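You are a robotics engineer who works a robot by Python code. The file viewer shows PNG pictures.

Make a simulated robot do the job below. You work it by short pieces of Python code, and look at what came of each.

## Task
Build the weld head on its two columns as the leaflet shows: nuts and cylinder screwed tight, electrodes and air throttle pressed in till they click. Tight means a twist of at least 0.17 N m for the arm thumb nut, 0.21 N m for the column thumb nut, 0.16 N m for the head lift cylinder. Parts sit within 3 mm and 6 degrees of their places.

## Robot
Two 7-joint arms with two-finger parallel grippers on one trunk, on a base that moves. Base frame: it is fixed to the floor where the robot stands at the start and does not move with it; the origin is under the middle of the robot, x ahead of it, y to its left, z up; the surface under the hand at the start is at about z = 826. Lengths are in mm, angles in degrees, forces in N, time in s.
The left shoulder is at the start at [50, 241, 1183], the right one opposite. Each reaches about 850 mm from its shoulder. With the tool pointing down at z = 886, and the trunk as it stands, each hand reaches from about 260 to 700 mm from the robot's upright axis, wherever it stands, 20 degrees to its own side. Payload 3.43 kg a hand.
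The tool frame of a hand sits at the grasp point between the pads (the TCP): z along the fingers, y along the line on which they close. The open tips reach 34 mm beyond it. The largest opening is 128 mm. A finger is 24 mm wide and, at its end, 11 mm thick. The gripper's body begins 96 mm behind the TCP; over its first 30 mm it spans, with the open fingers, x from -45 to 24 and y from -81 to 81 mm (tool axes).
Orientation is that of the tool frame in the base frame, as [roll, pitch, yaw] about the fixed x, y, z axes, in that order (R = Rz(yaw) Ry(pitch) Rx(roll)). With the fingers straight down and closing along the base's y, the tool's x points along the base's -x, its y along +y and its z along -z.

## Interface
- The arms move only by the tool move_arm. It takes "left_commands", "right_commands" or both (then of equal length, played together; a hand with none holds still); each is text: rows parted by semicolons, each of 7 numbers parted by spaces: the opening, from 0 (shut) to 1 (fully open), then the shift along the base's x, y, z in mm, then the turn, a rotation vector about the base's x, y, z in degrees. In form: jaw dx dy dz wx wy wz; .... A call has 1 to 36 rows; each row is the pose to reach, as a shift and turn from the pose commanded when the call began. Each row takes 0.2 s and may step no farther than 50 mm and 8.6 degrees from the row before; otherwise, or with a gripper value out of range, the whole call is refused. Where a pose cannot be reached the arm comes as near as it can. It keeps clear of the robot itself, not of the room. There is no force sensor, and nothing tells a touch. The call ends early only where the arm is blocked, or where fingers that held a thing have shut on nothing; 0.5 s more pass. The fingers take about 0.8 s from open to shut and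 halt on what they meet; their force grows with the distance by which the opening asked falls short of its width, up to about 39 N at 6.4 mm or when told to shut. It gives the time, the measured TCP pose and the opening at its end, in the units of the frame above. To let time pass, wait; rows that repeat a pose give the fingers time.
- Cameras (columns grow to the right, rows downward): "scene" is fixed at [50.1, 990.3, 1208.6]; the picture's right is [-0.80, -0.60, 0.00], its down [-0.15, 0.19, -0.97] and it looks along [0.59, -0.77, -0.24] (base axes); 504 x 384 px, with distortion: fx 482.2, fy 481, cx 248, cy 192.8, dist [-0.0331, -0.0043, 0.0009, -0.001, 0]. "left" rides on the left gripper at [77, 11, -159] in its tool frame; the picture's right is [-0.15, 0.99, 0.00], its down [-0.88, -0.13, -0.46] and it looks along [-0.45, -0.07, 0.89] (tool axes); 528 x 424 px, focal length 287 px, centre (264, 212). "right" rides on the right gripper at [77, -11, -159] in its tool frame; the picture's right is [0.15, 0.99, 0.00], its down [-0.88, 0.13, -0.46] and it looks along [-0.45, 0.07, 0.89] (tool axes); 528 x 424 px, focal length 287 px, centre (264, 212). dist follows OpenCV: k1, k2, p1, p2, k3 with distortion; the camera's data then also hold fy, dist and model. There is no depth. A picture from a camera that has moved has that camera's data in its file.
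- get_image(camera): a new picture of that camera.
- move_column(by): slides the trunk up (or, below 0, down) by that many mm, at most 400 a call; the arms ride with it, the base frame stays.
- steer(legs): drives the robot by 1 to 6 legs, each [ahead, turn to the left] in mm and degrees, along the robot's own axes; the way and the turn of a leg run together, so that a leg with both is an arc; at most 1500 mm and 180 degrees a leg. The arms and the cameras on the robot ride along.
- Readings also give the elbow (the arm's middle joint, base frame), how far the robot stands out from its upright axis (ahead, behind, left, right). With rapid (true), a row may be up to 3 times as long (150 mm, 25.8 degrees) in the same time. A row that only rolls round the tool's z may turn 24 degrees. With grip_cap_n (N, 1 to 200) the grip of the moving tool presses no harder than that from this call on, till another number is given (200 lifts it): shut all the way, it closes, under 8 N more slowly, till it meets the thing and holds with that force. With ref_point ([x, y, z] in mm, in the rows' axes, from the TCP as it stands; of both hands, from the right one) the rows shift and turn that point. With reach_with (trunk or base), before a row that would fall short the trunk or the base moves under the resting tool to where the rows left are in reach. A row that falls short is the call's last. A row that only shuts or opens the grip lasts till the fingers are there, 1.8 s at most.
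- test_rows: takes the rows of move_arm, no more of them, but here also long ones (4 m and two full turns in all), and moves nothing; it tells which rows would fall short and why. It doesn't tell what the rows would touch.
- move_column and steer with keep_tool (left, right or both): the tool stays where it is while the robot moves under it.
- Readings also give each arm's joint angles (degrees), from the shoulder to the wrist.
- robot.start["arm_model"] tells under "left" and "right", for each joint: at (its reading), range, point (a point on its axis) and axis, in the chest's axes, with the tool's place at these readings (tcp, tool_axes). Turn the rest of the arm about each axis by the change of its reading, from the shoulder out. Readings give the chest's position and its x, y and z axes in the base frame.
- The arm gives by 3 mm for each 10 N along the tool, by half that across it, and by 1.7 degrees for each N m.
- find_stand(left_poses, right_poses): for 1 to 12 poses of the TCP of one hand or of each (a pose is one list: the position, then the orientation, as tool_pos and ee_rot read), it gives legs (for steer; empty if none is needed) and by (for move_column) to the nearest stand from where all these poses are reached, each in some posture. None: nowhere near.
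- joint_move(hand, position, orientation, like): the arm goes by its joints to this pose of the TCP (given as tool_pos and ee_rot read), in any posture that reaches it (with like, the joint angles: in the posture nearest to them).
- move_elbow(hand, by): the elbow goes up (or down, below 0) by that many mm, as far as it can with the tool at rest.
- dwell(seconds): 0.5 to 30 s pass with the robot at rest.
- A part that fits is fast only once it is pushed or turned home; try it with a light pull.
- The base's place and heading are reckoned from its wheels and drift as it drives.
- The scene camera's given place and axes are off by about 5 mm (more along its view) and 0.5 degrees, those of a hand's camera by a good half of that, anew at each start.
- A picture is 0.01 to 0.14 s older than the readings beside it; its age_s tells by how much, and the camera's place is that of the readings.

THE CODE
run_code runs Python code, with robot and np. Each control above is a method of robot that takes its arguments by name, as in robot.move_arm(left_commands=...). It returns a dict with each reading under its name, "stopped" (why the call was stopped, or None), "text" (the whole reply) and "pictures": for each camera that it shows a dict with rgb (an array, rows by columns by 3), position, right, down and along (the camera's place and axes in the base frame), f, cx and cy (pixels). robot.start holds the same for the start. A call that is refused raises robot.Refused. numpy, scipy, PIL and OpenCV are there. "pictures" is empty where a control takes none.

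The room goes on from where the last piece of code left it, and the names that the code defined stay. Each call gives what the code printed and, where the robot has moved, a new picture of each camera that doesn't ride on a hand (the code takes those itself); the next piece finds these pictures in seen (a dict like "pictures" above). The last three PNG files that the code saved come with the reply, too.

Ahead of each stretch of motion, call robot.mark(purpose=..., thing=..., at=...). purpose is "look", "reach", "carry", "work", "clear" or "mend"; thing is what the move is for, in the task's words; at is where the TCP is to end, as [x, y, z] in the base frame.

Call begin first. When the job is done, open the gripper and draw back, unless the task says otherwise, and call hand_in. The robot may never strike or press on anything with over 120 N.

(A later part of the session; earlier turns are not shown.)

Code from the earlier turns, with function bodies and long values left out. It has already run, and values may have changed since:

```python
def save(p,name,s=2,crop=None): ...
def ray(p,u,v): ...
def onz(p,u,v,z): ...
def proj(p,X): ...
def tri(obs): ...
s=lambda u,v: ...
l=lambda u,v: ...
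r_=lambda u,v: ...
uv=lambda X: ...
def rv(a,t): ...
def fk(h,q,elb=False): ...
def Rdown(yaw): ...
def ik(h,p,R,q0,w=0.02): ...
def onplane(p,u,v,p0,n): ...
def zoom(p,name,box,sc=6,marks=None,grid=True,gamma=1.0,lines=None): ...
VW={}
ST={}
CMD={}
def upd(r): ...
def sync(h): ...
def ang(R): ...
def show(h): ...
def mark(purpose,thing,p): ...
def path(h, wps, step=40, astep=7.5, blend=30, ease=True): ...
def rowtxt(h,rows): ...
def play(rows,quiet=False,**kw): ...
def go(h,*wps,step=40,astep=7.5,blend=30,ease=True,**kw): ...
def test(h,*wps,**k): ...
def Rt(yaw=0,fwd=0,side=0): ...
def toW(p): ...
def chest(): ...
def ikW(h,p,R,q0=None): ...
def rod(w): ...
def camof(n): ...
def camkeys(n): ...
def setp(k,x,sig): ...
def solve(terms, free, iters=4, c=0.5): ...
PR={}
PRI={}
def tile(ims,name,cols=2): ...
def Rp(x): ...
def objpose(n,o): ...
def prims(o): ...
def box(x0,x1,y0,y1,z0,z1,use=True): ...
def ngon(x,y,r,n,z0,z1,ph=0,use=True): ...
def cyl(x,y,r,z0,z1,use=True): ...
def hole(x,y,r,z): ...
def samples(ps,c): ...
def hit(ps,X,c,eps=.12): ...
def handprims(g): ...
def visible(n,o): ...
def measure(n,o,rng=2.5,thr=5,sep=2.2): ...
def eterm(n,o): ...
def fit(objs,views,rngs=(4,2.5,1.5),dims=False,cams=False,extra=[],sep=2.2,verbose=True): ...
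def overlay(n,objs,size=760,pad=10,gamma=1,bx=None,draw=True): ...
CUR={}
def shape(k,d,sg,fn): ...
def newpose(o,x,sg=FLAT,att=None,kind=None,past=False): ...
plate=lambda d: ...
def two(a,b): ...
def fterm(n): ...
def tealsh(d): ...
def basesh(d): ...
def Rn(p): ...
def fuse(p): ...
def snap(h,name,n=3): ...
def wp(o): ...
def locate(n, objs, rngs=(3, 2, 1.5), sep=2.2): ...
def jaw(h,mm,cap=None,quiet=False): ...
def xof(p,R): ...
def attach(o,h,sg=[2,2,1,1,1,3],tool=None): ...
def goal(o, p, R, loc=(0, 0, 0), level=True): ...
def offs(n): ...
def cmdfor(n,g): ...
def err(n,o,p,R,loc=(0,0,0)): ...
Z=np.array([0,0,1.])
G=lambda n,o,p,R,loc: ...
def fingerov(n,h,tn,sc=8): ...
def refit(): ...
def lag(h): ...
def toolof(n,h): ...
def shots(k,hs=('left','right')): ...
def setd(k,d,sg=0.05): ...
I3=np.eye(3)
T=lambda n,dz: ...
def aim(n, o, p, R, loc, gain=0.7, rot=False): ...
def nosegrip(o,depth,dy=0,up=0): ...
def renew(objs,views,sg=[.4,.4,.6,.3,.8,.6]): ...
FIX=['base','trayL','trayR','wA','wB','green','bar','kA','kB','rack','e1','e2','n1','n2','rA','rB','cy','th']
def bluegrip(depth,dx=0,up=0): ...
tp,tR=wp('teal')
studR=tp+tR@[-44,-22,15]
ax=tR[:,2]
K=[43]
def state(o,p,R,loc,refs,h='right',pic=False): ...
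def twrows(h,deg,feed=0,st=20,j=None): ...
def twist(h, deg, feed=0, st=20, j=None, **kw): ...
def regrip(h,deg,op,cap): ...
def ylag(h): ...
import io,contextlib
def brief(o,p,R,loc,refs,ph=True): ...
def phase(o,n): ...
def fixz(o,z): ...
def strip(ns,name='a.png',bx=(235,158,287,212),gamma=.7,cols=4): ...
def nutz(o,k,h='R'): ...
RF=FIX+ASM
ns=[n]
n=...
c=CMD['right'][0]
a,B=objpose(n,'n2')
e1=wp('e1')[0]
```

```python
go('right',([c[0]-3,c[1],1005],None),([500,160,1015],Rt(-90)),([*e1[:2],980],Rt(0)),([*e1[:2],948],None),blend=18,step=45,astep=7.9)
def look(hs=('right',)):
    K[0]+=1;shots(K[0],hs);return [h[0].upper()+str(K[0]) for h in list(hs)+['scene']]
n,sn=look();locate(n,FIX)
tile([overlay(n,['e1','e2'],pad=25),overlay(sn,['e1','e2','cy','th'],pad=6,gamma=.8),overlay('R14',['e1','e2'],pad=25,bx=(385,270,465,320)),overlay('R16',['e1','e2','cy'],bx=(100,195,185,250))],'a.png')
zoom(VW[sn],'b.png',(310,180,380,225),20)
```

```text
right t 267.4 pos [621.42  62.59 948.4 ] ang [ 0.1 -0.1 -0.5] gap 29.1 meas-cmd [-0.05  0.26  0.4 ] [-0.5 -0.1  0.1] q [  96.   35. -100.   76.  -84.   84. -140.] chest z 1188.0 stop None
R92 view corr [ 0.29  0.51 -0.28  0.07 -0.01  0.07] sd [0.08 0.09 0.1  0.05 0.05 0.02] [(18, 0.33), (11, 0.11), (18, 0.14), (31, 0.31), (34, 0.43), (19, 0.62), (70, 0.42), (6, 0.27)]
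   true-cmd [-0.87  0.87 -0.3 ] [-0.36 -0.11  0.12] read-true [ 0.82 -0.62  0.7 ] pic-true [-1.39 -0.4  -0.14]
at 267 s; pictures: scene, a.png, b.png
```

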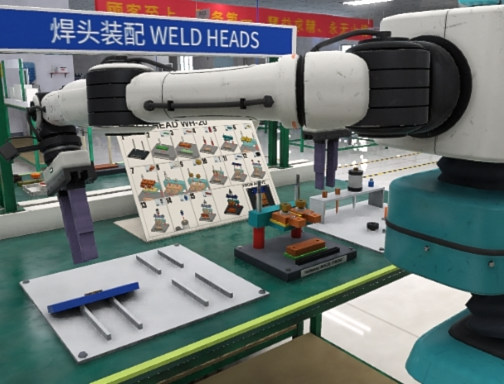

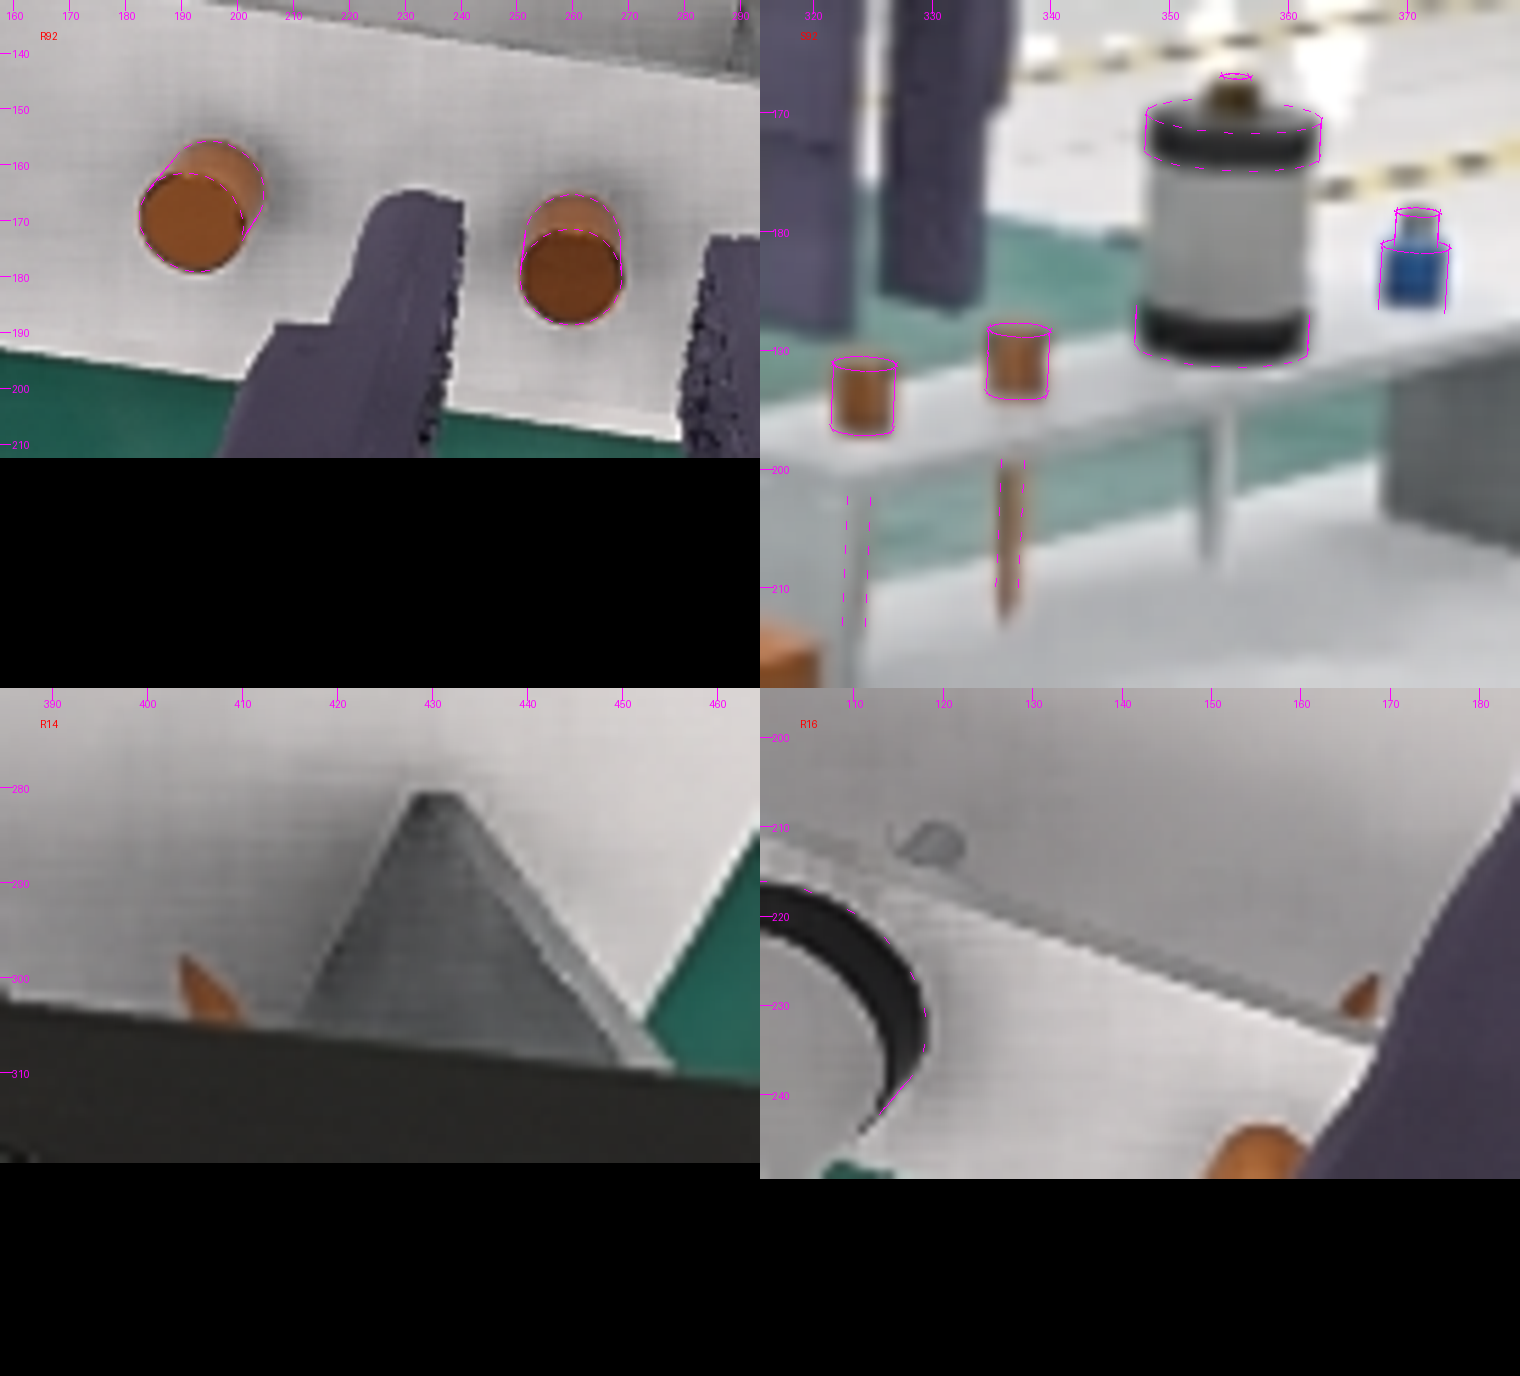

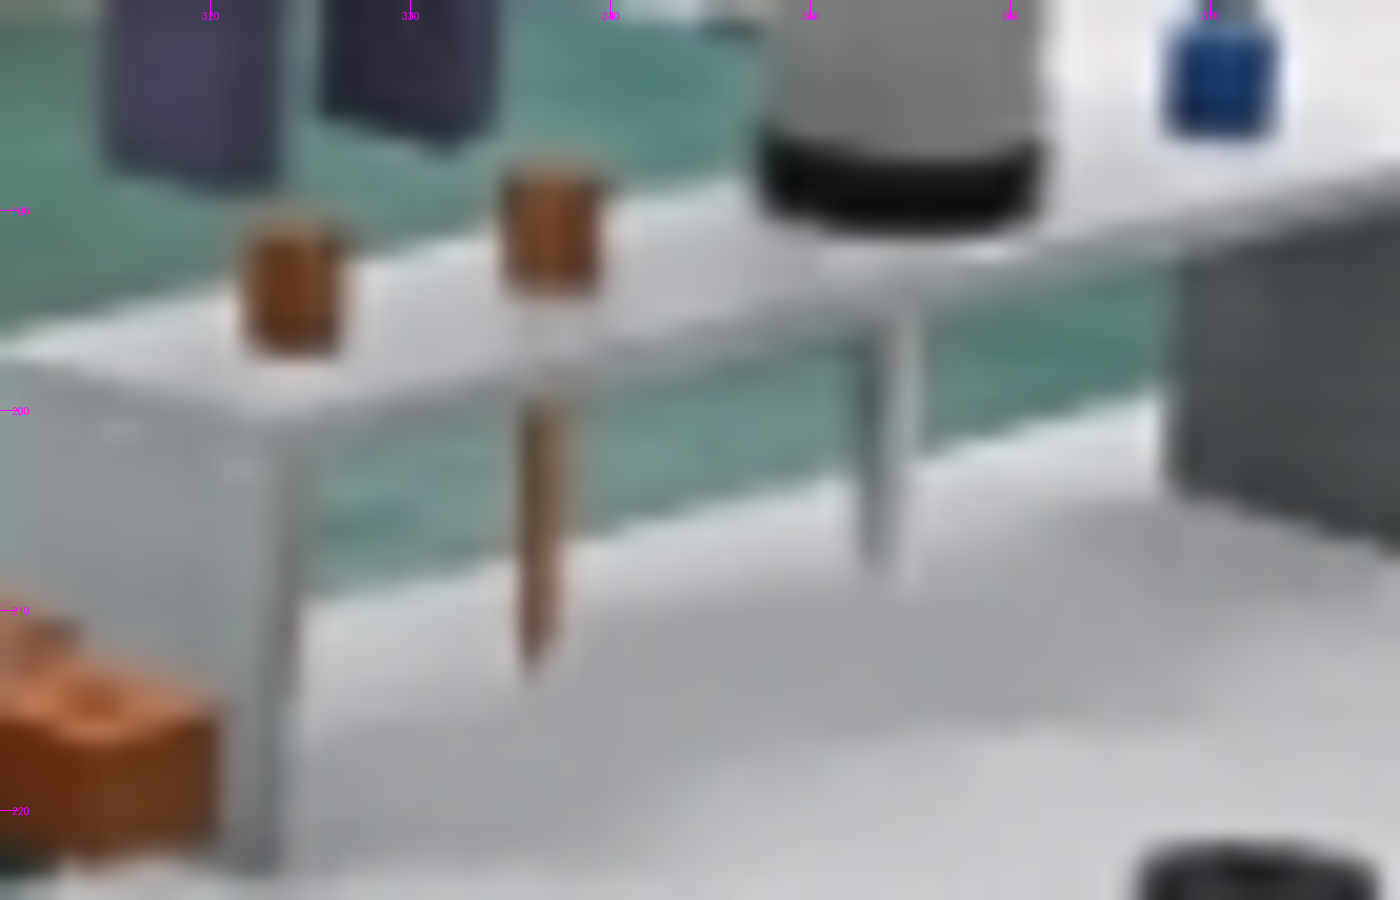

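```python
print('tip',tri([(camof(sn),336.2,213.5),(camof('R16'),168.3,226.5)]),'rod',tri([(camof(sn),353.5,208.3),(camof('R16'),119,211.8)]))
fit(['e1','e2'],[n,'R3','R11',sn],(1.5,1.5),dims=True)
e1=wp('e1')[0];g=(e1+[0,0,24.2],Rt(0))
go('right',(*cmdfor(n,g),26),step=12)
jaw('right',0,200)
attach('e1','right',[1.5,.3,.4,1,2,0],tool=(g[0],I3));FIX.remove('e1')
EL=69
def nose(o):
    p,R=wp(o);return p+R@[-42,0,0],R@rod([0,0,-xof(p,R)[5]])
hL,hR_=nose('arm2');c=CMD['right'][0]
g=goal('e1',hL+8*Z,hR_,(0,0,-EL));print(hL,g[0])
mark('carry','first electrode',[*hL[:2],955])
go('right',(c+[0,0,75],None),step=20,quiet=True)
go('right',([540,110,1035],None),([455,215,1040],g[1]),([*g[0][:2],1040],g[1]),g,blend=30)
n,sn=look();locate(n,FIX);fit(['arm1','arm2','n1','n2'],[n,sn],(2,1.5));fit('e1',[n,sn]);hL,hR_=nose('arm2');e=err(n,'e1',hL,hR_,(0,0,-EL))
tile([overlay(n,['e1','arm2'],bx=(225,135,295,210),gamma=.8),overlay(sn,['e1','arm2'],pad=6,gamma=.8)],'a.png')
```

```text
tip (array([621.3,  11.9, 831.7]), [0.1, 0.1]) rod (array([623.3, -60.2, 833.5]), [0.9, 0.9])
R92/e1:31,0.21 R92/e2:34,0.32 R3/e1:40,0.10 R3/e2:40,0.15 R11/e1:32,0.14 S92/e1:46,0.33 S92/e2:44,0.36
  d:elec [ 6.71 14.81  2.5  50.  ] sd [0.04 0.26 0.   0.  ]
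  o:e1_20 [621.27  62.28 902.06   0.     0.     0.  ] sd [0.15 0.07 0.29 0.   0.   0.  ]
  o:e2_21 [621.17  12.38 901.92   0.     0.     0.  ] sd [0.16 0.08 0.34 0.   0.   0.  ]
right t 268.8 pos [620.99  62.27 926.8 ] ang [0.1 0.  0.3] gap 26.2 meas-cmd [-1.15  0.86  0.24] [-0.06 -0.11  0.22] q [  94.   35. -101.   75.  -85.   82. -140.] chest z 1188.0 stop None
right t 269.6 pos [620.96  62.36 926.8 ] ang [0.2 0.  0.3] gap 12.4 meas-cmd [-1.18  0.95  0.24] [-0.06 -0.11  0.32] q [  94.   35. -101.   75.  -85.   82. -140.] chest z 1188.0 stop None
e1 in hand [  0.    0.  -24.2   0.    0.    0. ]
[456.13 315.88 916.24] [ 453.16  316.02 1017.39]
right t 273.9 pos [ 454.06  315.13 1015.3 ] ang [-0.21 -1.7  -0.21] gap 12.4 meas-cmd [ 0.91 -0.9  -2.09] [-0.11  0.13 -0.2 ] q [106.   9. -96.  98. -76.  85. -93.] chest z 1186.6 stop None
R93 view corr [-0.22  0.81  0.09  0.07  0.01 -0.02] sd [0.17 0.13 0.19 0.04 0.06 0.02] [(71, 0.49), (11, 0.19), (12, 0.14), (24, 0.2), (81, 0.35), (37, 0.12), (5, 0.18), (5, 0.37), (7, 0.51)]
   true-cmd [ 0.09  0.37 -0.81] [-0.04  0.11 -0.21] read-true [ 0.82 -1.27 -1.28] pic-true [-0.37 -0.35  1.1 ]
R93/arm1:89,0.31 R93/arm2:52,0.19 R93/n1:15,0.15 R93/n2:18,0.44 S93/arm1:56,0.54 S93/arm2:80,0.38 S93/n1:10,0.23 S93/n2:17,0.70
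  o:arm1_84 [497.74 271.16 917.7   -0.18  -1.66   0.43] sd [0.11 0.15 0.27 0.29 0.38 0.23]
  o:arm2_85 [498.04 314.75 917.74  -0.03  -1.66  -0.63] sd [0.11 0.24 0.21 0.29 0.34 0.33]
  o:n1_80 [ 497.63  314.52  938.68    0.      0.   -183.51] sd [0.28 0.18 0.51 0.   0.   5.86]
  o:n2_105 [ 497.43  270.57  938.36    0.      0.   -160.34] sd [0.27 0.21 0.44 0.   0.   4.36]
R93/e1:24,0.45 S93/e1:26,0.56
  o:e1_106 [ -0.84   0.1  -24.22   0.3    0.49   0.  ] sd [0.25 0.22 0.34 0.31 0.65 0.  ]
   e1 minus target [-1.46  1.43  6.85] [ 0.22  0.44 -0.21]
at 274 s; pictures: scene, a.png
```

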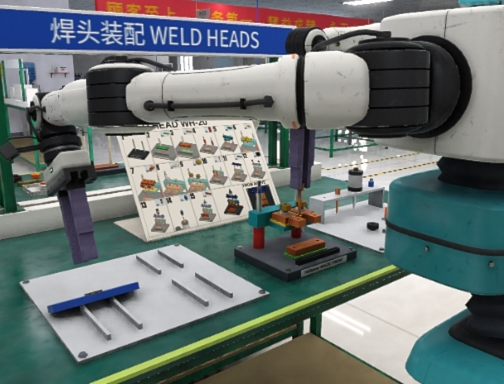

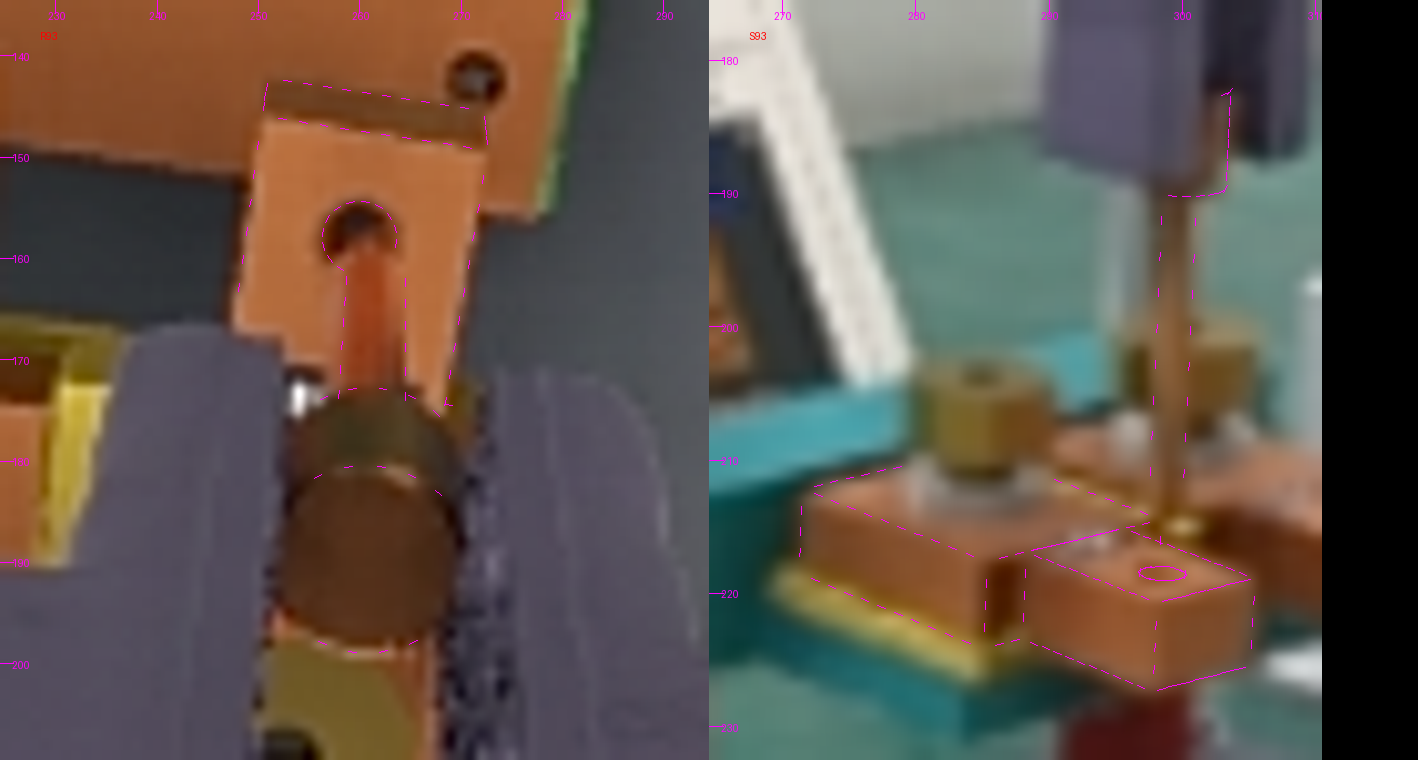

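```python
EL=70
a,B=objpose(n,'e1');tipz=(a+B@[0,0,-EL])[2];tip=onz(camof(n),260.6,158.4,tipz);print(tip-hL,a+B@[0,0,-EL]-hL)
tip=(tip+a+B@[0,0,-EL])/2
an=hR_[:,2];c=CMD['right'][0];base_=c-(tip-hL)
go('right',(base_+2*an,None),(base_-14*an,None),step=6,blend=.5)
assert lag('right')<1.8
go('right',(base_-46*an,None),step=12)
def est(o,h0,R,L):
    with contextlib.redirect_stdout(io.StringIO()):
        n,sn=look();locate(n,[r_ for r_ in FIX if r_!=o])
        old=CUR[o][0];newpose(o,PRI[old][0].copy(),[1.5,.3,1.5,1,2,0],att='right');PR[CUR[o][0]]=PR[old].copy()
        for m in(n,sn): VW[m]['state'][o]=CUR[o]
        fit(o,[n,sn],(2,1.5),verbose=False);e=err(n,o,h0,R,(0,0,-L))
    print(n,'head bottom minus hole',e,'lag',offs(n)[0],'tool z %.2f'%toolof(n,'right')[0][2],'in hand',PR[CUR[o][0]],'gap',ST['rightg']);return n,sn,e
n,sn,e=est('e1',hL,hR_,14.5)
tile([overlay(n,['e1','arm2'],bx=(225,145,295,220),gamma=.8),overlay(sn,['e1','arm2'],pad=6,gamma=.8)],'a.png')
```

```text
[-1.47  0.42  5.85] [-1.44  1.43  5.85]
right t 275.4 pos [455.27 316.06 997.  ] ang [-0.11 -1.7  -0.2 ] gap 12.4 meas-cmd [ 0.25  0.97 -0.55] [-0.11  0.13 -0.1 ] q [105.   9. -97.  98. -78.  83. -92.] chest z 1186.6 stop None
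right t 276.6 pos [456.66 315.07 966.4 ] ang [-0.11 -1.7  -0.2 ] gap 12.4 meas-cmd [0.72 0.01 0.84] [-0.11  0.13 -0.1 ] q [ 102.    8. -100.   98.  -81.   81.  -92.] chest z 1186.6 stop None
R94 head bottom minus hole [0.4  0.45 9.51] lag [ 0.12  0.57 -0.7 ] tool z 964.86 in hand [ -1.04   0.06 -24.33   0.24  -1.15   0.  ] gap 12.4
at 277 s; pictures: scene, a.png
```

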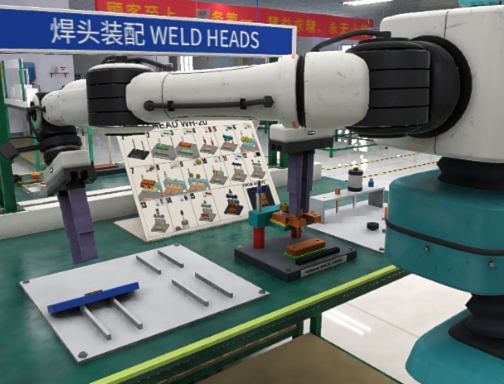

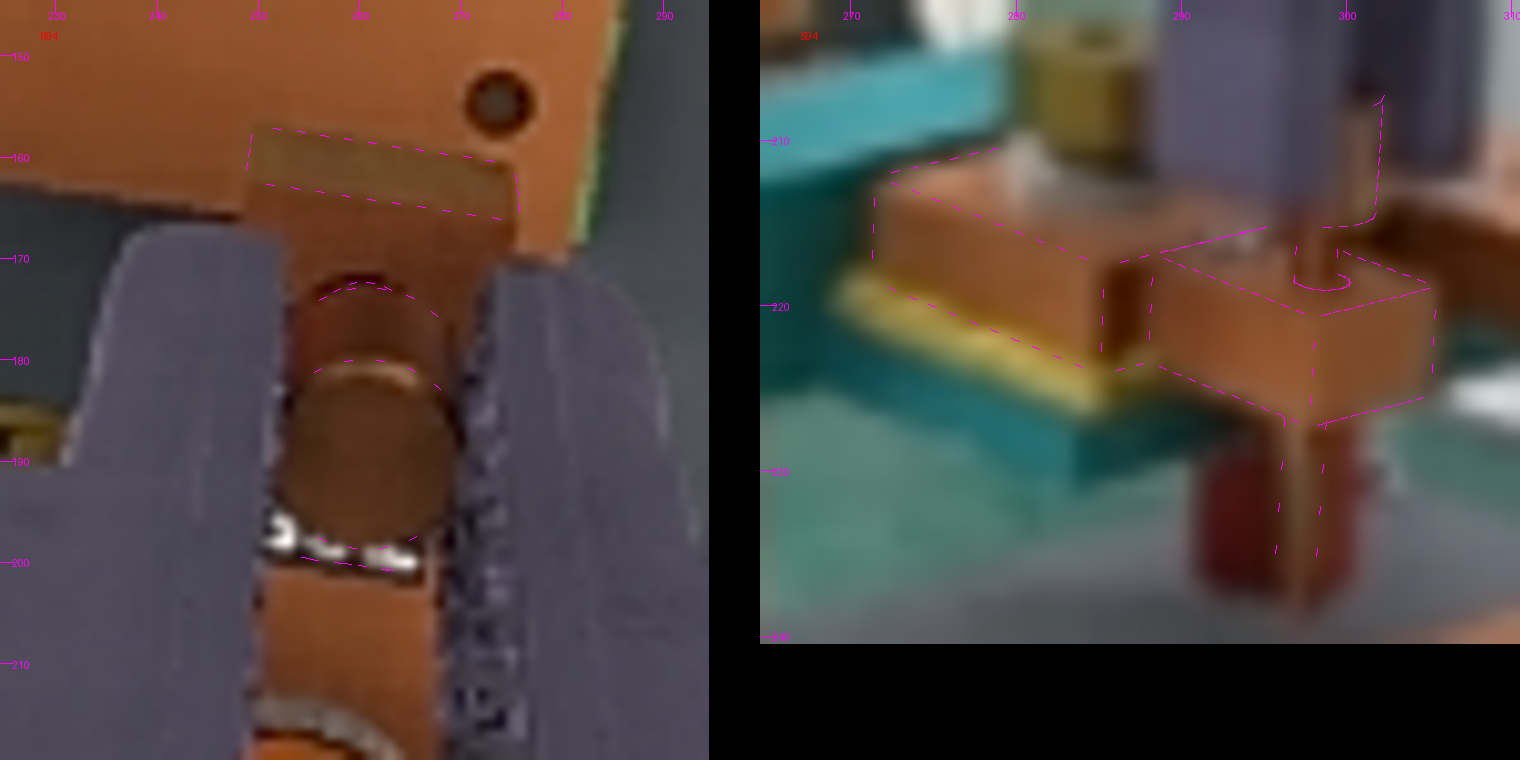

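```python
c0=CMD['right'][0].copy()-e[2]*an-[0,.3,0]
mark('work','first electrode',c0)
go('right',(c0-.5*an,None),step=4)
n,sn,e=est('e1',hL,hR_,14.5)
go('right',(c0-4.5*an,None),step=3)
n,sn,e=est('e1',hL,hR_,14.5)
tile([overlay(n,['e1','arm2'],bx=(225,145,295,220),gamma=.8),overlay(sn,['e1','arm2'],pad=6,gamma=.8)],'a.png')
```

```text
right t 278.1 pos [457.12 314.88 958.3 ] ang [-0.11 -1.7  -0.2 ] gap 12.4 meas-cmd [0.89 0.13 2.75] [-0.11  0.13 -0.1 ] q [ 101.    8. -100.   98.  -82.   80.  -92.] chest z 1186.7 stop None
R95 head bottom minus hole [-0.05 -0.07  2.38] lag [-0.02  0.4   0.96] tool z 956.51 in hand [ -1.52  -0.05 -23.09   0.48  -0.93   0.  ] gap 12.4
right t 278.9 pos [457.02 314.86 958.2 ] ang [-0.11 -1.7  -0.2 ] gap 12.4 meas-cmd [0.67 0.11 6.64] [-0.11  0.13 -0.1 ] q [ 101.    8. -100.   98.  -82.   80.  -92.] chest z 1188.2 stop None
R96 head bottom minus hole [-0.16 -0.19  2.18] lag [-0.16  0.4   4.83] tool z 956.38 in hand [ -1.5   -0.09 -23.16   0.13  -0.44   0.  ] gap 12.4
at 279 s; pictures: scene, a.png
```

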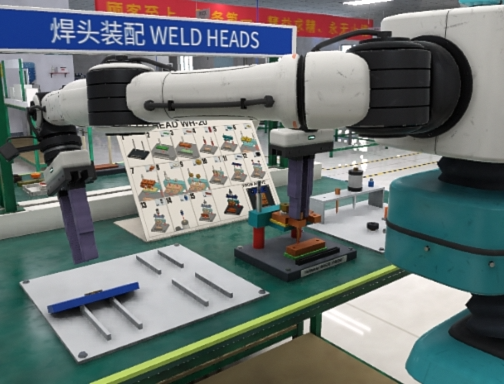

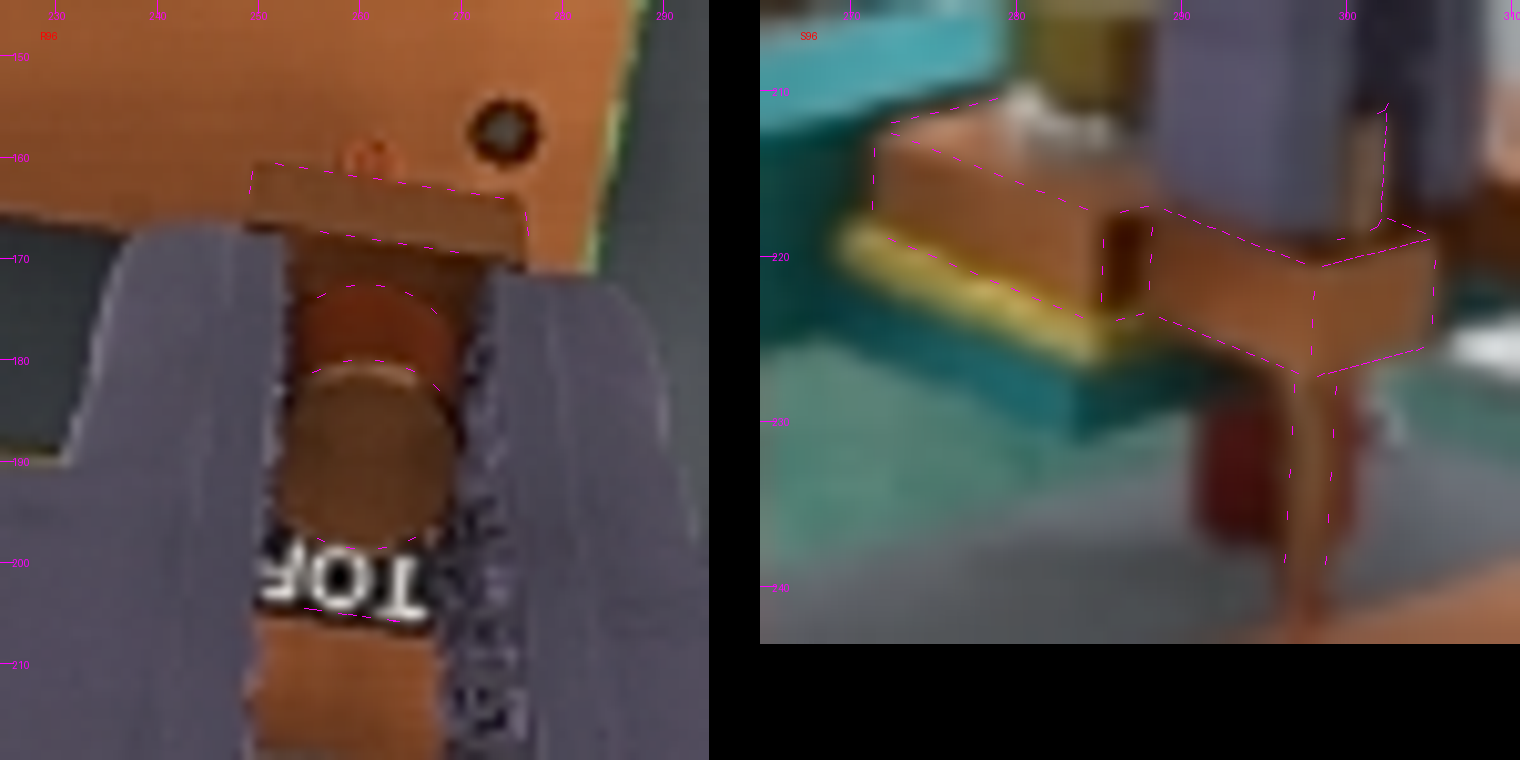

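```python
go('right',(c0-7.5*an,None),step=3)
n,sn,e=est('e1',hL,hR_,14.5);nA=n
zt=toolof(n,'right')[0][2];cn=c0+(zt+.7-c0[2])*an
go('right',(cn+3*an,None),step=5)
n,sn,e=est('e1',hL,hR_,14.5)
tile([overlay(m,['arm2'],bx=(225,145,295,220),gamma=.8) for m in(nA,n)]+[overlay('S'+m[1:],['e1','arm2'],bx=(265,200,325,250),gamma=.8) for m in(nA,n)],'a.png')
```

```text
right t 279.7 pos [456.9  314.93 958.1 ] ang [-0.21 -1.8  -0.21] gap 12.4 meas-cmd [0.47 0.18 9.54] [-0.11  0.03 -0.2 ] q [ 101.    8. -100.   98.  -82.   80.  -92.] chest z 1188.2 stop None
R97 head bottom minus hole [-0.03 -0.1   1.89] lag [-0.28  0.46  7.66] tool z 956.21 in hand [ -1.45  -0.08 -23.28   0.21  -0.67   0.  ] gap 12.4
right t 281.0 pos [455.51 315.91 957.8 ] ang [-0.2 -1.4 -0.2] gap 12.4 meas-cmd [-0.6   1.16 -2.11] [-0.11  0.43 -0.2 ] q [ 101.    8. -100.   98.  -82.   80.  -92.] chest z 1189.0 stop None
R98 head bottom minus hole [ 0.24 -0.28  1.72] lag [ 0.34  0.34 -2.86] tool z 957.05 in hand [ -1.06  -0.1  -24.3    0.16   0.17   0.  ] gap 12.4
at 281 s; pictures: scene, a.png
```

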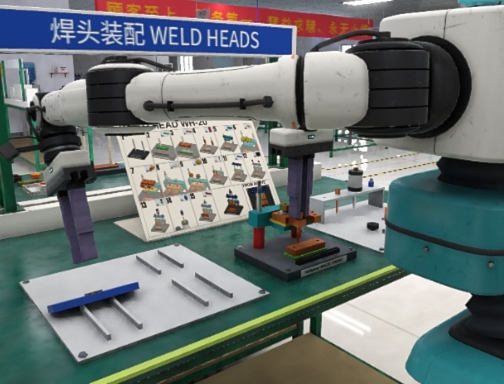

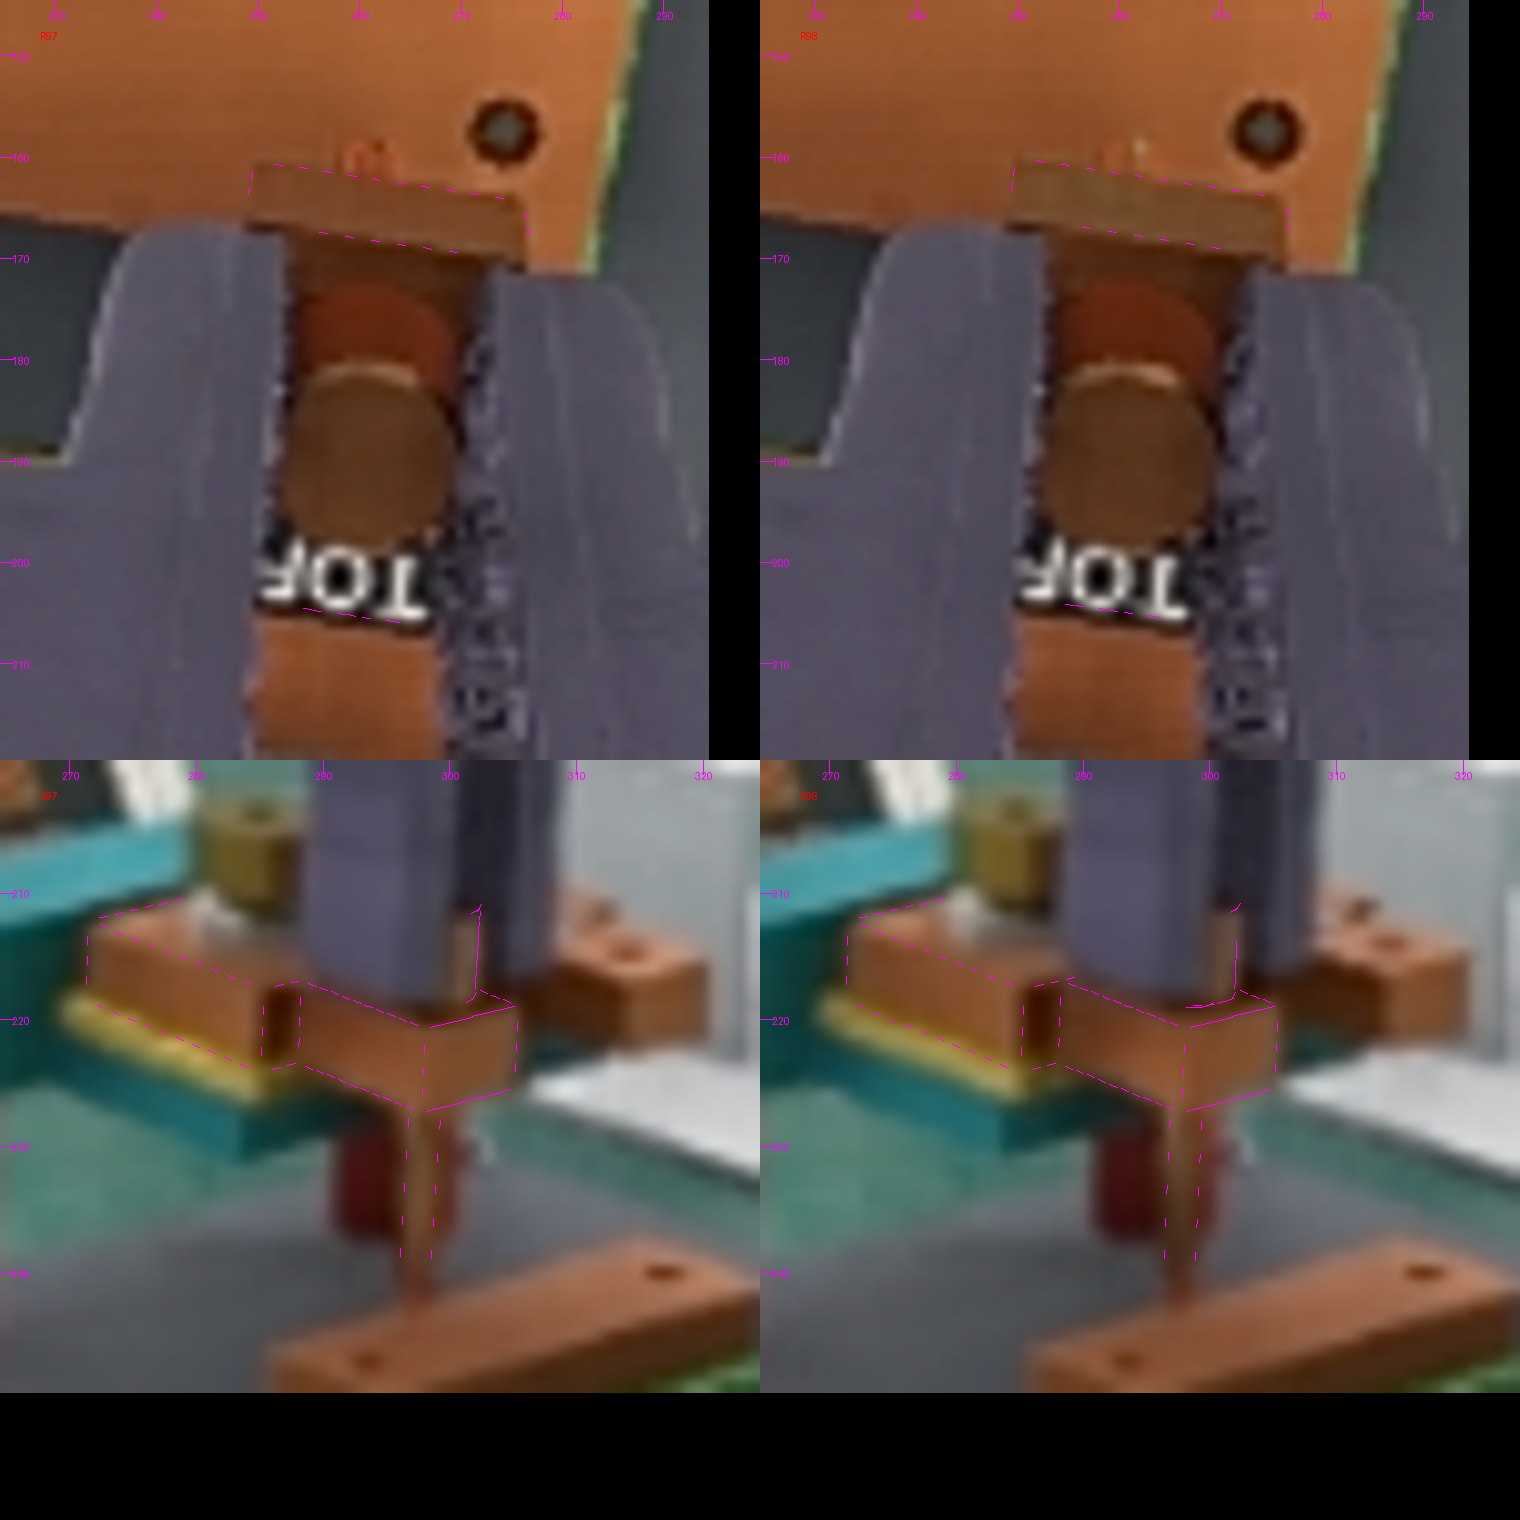

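```python
a,B=objpose(nA,'e1');Rc_=CMD['right'][1]
mark('clear','first electrode',cn+[0,0,40])
play({'right':[(cn+1.5*an,Rc_,0),(cn+.3*an,Rc_,0),(cn+.3*an,Rc_,26/128)]})
newpose('e1',xof(hL+15.8*an,hR_),[.5,.5,1,1,1,0])
e2=wp('e2')[0]
mark('reach','second electrode',[*e2[:2],926])
go('right',([cn[0],cn[1],1005],None),([470,170,1010],Rt(0)),([*e2[:2],980],None),([*e2[:2],946],None),blend=25)
n,sn=look();locate(n,FIX)
g=(e2+[0,0,24.3],Rt(0))
go('right',cmdfor(n,g),step=12)
jaw('right',0,200)
attach('e2','right',[1.5,.3,.4,1,2,0],tool=(g[0],I3));FIX.remove('e2')
h2,R2_=nose('arm1');c=CMD['right'][0]
g=goal('e2',h2+7*Z,R2_,(0,0,-EL))
mark('carry','second electrode',[*h2[:2],956])
go('right',(c+[0,0,75],None),step=20,quiet=True)
go('right',([540,90,1035],None),([455,200,1040],g[1]),([*g[0][:2],1040],g[1]),g,blend=30)
n,sn=look();locate(n,FIX);renew(['arm1','arm2','teal','yellow'],[n,sn]);fit(['arm1','arm2','teal','yellow','e1'],[n,sn],(2,1.5));fit('e2',[n,sn]);h2,R2_=nose('arm1');e=err(n,'e2',h2,R2_,(0,0,-EL))
tile([overlay(n,['e2','arm1'],bx=(225,135,295,210),gamma=.8),overlay(sn,['e2','e1','arm1'],pad=6,gamma=.8),overlay(n,['e1','arm2'],gamma=.8)],'a.png')
```

```text
right t 282.1 pos [455.31 316.28 957.8 ] ang [-0.11 -1.9  -0.4 ] gap 26.3 meas-cmd [-0.87  1.52  0.59] [-0.31 -0.07 -0.11] q [ 101.    8. -100.   98.  -82.   80.  -91.] chest z 1189.2 stop None
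right t 285.1 pos [621.24  12.96 945.2 ] ang [0. 0. 0.] gap 26.3 meas-cmd [ 0.07  0.58 -0.8 ] [0. 0. 0.] q [  96.   40. -102.   75.  -84.   84. -146.] chest z 1189.3 stop None
R99 view corr [ 0.55 -0.11 -0.6   0.05 -0.05  0.01] sd [0.08 0.07 0.09 0.03 0.05 0.03] [(15, 0.69), (14, 0.15), (6, 0.28), (32, 0.27), (31, 0.31), (4, 0.74), (67, 0.32), (57, 0.21)]
   true-cmd [ 0.27  0.56 -1.25] [ 0.08 -0.12 -0.1 ] read-true [-0.2   0.01  0.45] pic-true [-0.89  0.2   0.76]
right t 286.2 pos [621.25  12.55 926.9 ] ang [-0.1  0.2 -0.3] gap 26.3 meas-cmd [ 0.34  0.73 -0.57] [-0.22  0.08 -0.2 ] q [  95.   40. -104.   75.  -84.   81. -146.] chest z 1189.3 stop None
right t 287.0 pos [621.07  12.81 926.9 ] ang [ 0.5  0.1 -0.4] gap 12.2 meas-cmd [ 0.17  1.   -0.57] [-0.32 -0.02  0.4 ] q [  95.   40. -104.   75.  -84.   81. -146.] chest z 1189.3 stop None
e2 in hand [  0.    0.  -24.3   0.    0.    0. ]
right t 291.1 pos [ 451.41  270.65 1016.4 ] ang [ 0.1 -1.7 -0.1] gap 12.2 meas-cmd [-1.61 -0.47 -1.35] [ 0.06 -0.04  0.1 ] q [108.  17. -97. 105. -76.  84. -94.] chest z 1189.3 stop None
R100 view corr [ 0.55  0.81 -0.33  0.04 -0.02  0.07] sd [0.18 0.15 0.16 0.04 0.06 0.02] [(62, 0.33), (12, 0.29), (14, 0.43), (14, 0.27), (74, 0.25), (52, 0.13), (7, 0.09)]
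   true-cmd [-1.46  0.02 -1.18] [ 0.06 -0.09  0.19] read-true [-0.15 -0.48 -0.17] pic-true [-0.94 -1.13  0.83]
R100/arm1:46,0.19 R100/arm2:77,0.21 R100/teal:9,0.27 R100/yellow:4,1.06 R100/e1:40,0.45 S100/arm1:57,0.50 S100/arm2:87,0.36 S100/teal:73,0.21 S100/yellow:11,0.10 S100/e1:52,0.50
  o:arm1_114 [497.7  271.05 917.73  -0.17  -1.81   0.44] sd [0.12 0.28 0.26 0.29 0.38 0.36]
  o:arm2_115 [497.97 314.48 917.68  -0.12  -1.88  -0.86] sd [0.1  0.18 0.2  0.27 0.33 0.28]
  o:e1_112 [456.01 315.25 932.22  -0.05  -2.08   0.  ] sd [0.16 0.14 0.26 0.64 0.63 0.  ]
  o:teal_116 [542.15 292.42 918.67  -0.17  -1.07  -0.32] sd [0.27 0.18 0.23 0.2  0.38 0.31]
  o:yellow_117 [498.44 292.96 903.41   0.17  -2.21  -0.17] sd [0.33 0.27 0.39 0.3  0.77 0.5 ]
R100/e2:24,0.18 S100/e2:22,0.22
  o:e2_113 [ -0.31   0.04 -24.39   0.65  -0.71   0.  ] sd [0.19 0.2  0.34 0.28 0.5  0.  ]
   e2 minus target [-0.73  1.07  5.85] [ 0.7  -0.64  0.21]
at 291 s; pictures: scene, a.png
```

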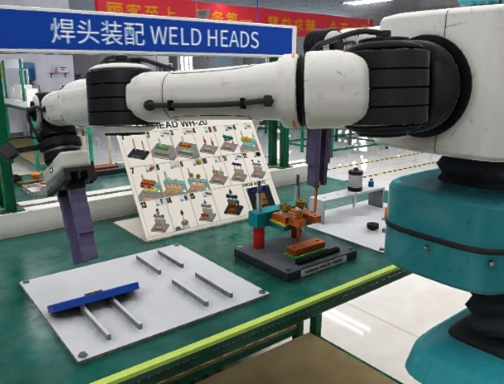

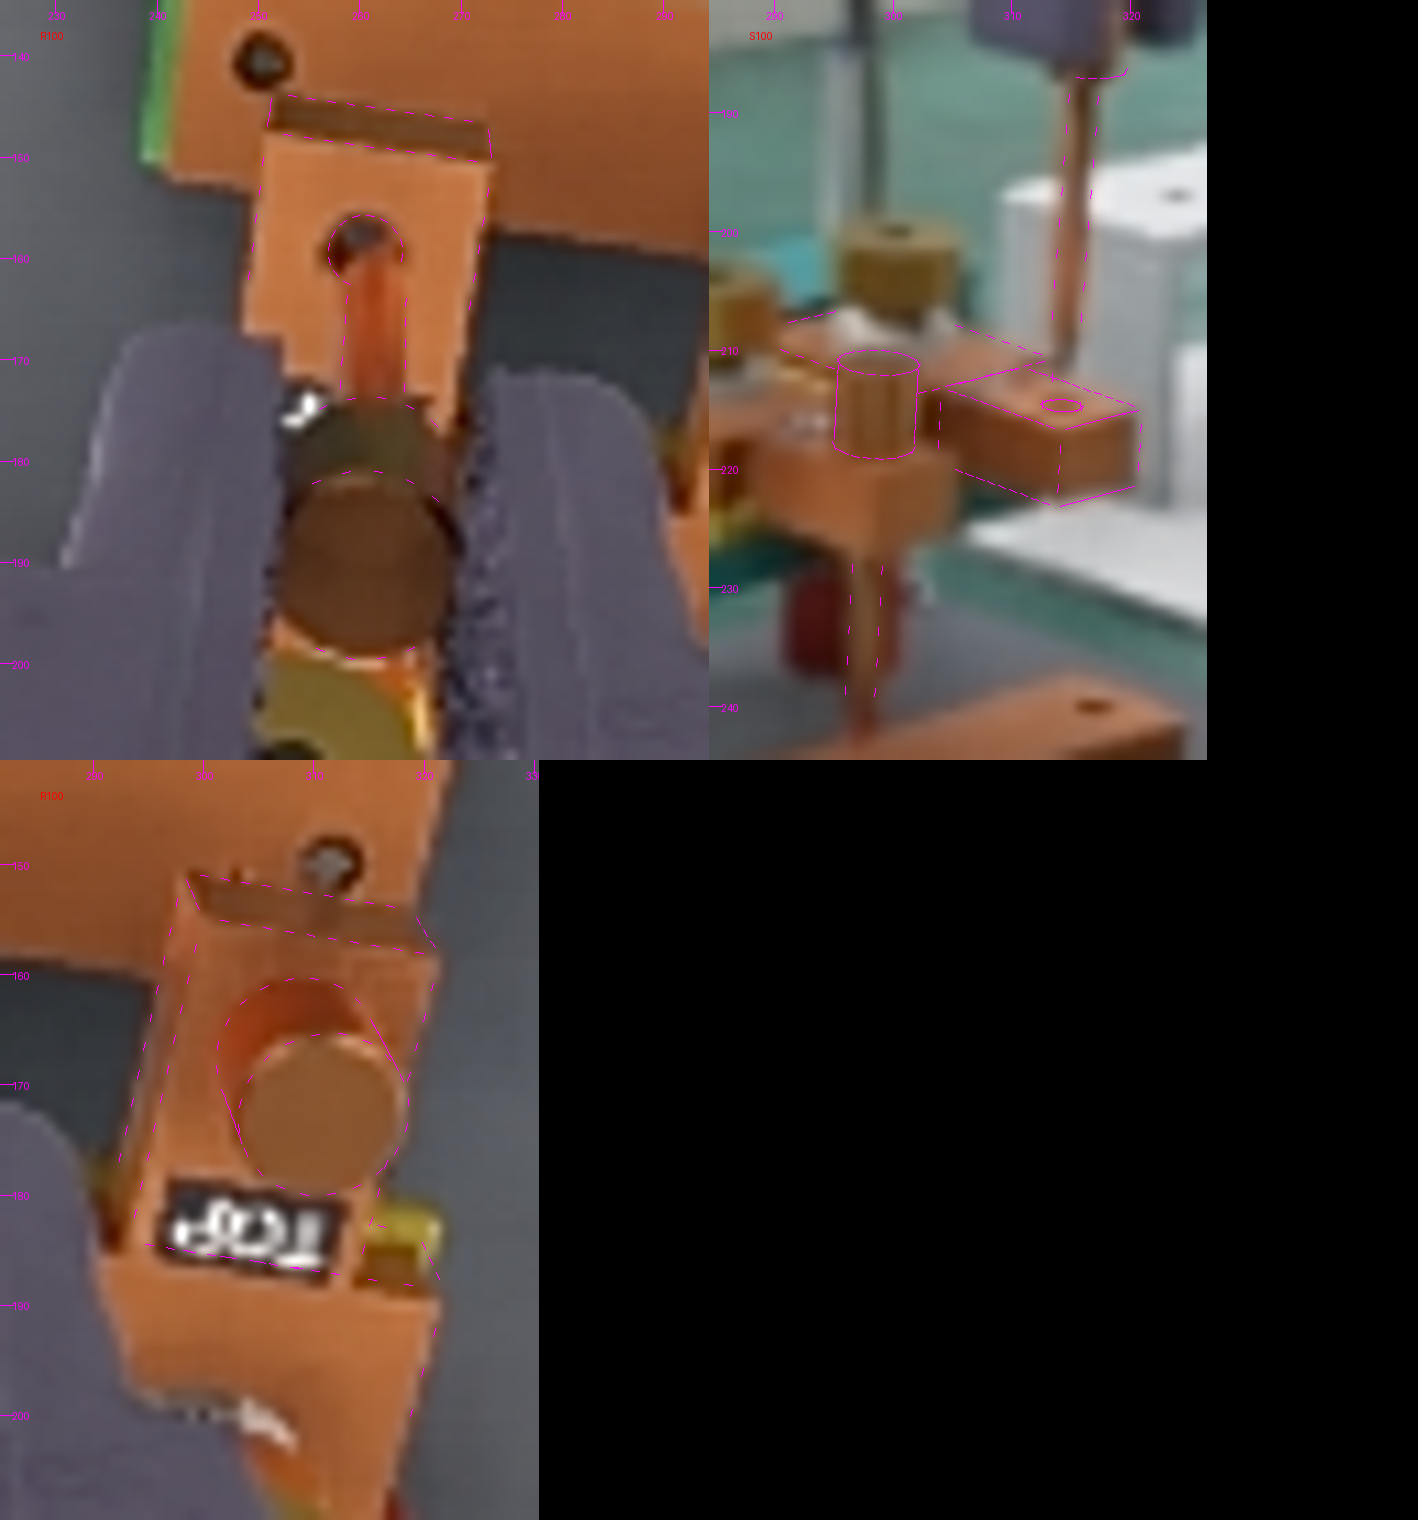

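```python
a,B=objpose(n,'e2');tm=a+B@[0,0,-EL];tip=(onz(camof(n),261.0,159,tm[2])+tm)/2;print(tip-h2)
an=R2_[:,2];c=CMD['right'][0];base_=c-(tip-h2)
go('right',(base_+2*an,None),(base_-14*an,None),step=6,blend=.5)
assert lag('right')<1.8
go('right',(base_-46*an,None),step=12)
n,sn,e=est('e2',h2,R2_,15.8)
assert offs(n)[0][2]<1
c0=CMD['right'][0].copy()-(toolof(n,'right')[0][2]-956.5)*an
mark('work','second electrode',c0)
go('right',(c0-8*an,None),step=4)
n,sn,e=est('e2',h2,R2_,15.8);nA=n
zt=toolof(n,'right')[0][2];cn=c0+(zt+.9-c0[2])*an
go('right',(cn+3.2*an,None),step=5)
n,sn,e=est('e2',h2,R2_,15.8)
tile([overlay(m,['arm1'],bx=(225,145,295,220),gamma=.8) for m in(nA,n)]+[overlay('S'+m[1:],['e2','arm1'],bx=(275,195,335,245),gamma=.8) for m in(nA,n)],'a.png')
```

```text
[-1.47  0.6   5.85]
right t 292.5 pos [455.56 271.41 998.1 ] ang [ 0.1 -1.4 -0.2] gap 12.2 meas-cmd [0.61 0.94 0.19] [-0.04  0.26  0.1 ] q [106.  17. -99. 104. -78.  83. -94.] chest z 1189.3 stop None
right t 293.8 pos [455.98 269.35 965.9 ] ang [ 0.19 -1.6  -0.19] gap 12.2 meas-cmd [ 0.03 -1.03 -0.02] [-0.04  0.06  0.2 ] q [ 103.   17. -101.  105.  -82.   80.  -94.] chest z 1189.3 stop None
R101 head bottom minus hole [ 0.59 -0.26  8.5 ] lag [-0.79  0.06 -0.17] tool z 965.75 in hand [  0.06   0.13 -25.07  -0.06   0.12   0.  ] gap 12.2
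right t 295.3 pos [455.17 270.89 957.8 ] ang [ 0.19 -1.7  -0.19] gap 12.2 meas-cmd [-1.33  0.56  9.12] [-0.04 -0.04  0.2 ] q [ 102.   16. -102.  105.  -83.   79.  -93.] chest z 1189.7 stop None
R102 head bottom minus hole [ 0.1   0.15 -0.06] lag [-1.84  0.59  8.46] tool z 957.13 in hand [  0.     0.07 -25.01   0.06   0.23   0.  ] gap 12.2
right t 296.6 pos [456.43 270.81 959.7 ] ang [ 0.2 -1.3 -0.2] gap 12.2 meas-cmd [ 0.33  0.44 -1.53] [-0.04  0.36  0.2 ] q [ 102.   16. -101.  105.  -82.   80.  -94.] chest z 1188.5 stop None
R103 head bottom minus hole [ 0.46 -0.01  3.18] lag [-0.25  0.47 -2.1 ] tool z 959.13 in hand [ -0.49  -0.03 -23.75   0.16   0.25   0.  ] gap 12.2
at 297 s; pictures: scene, a.png
```

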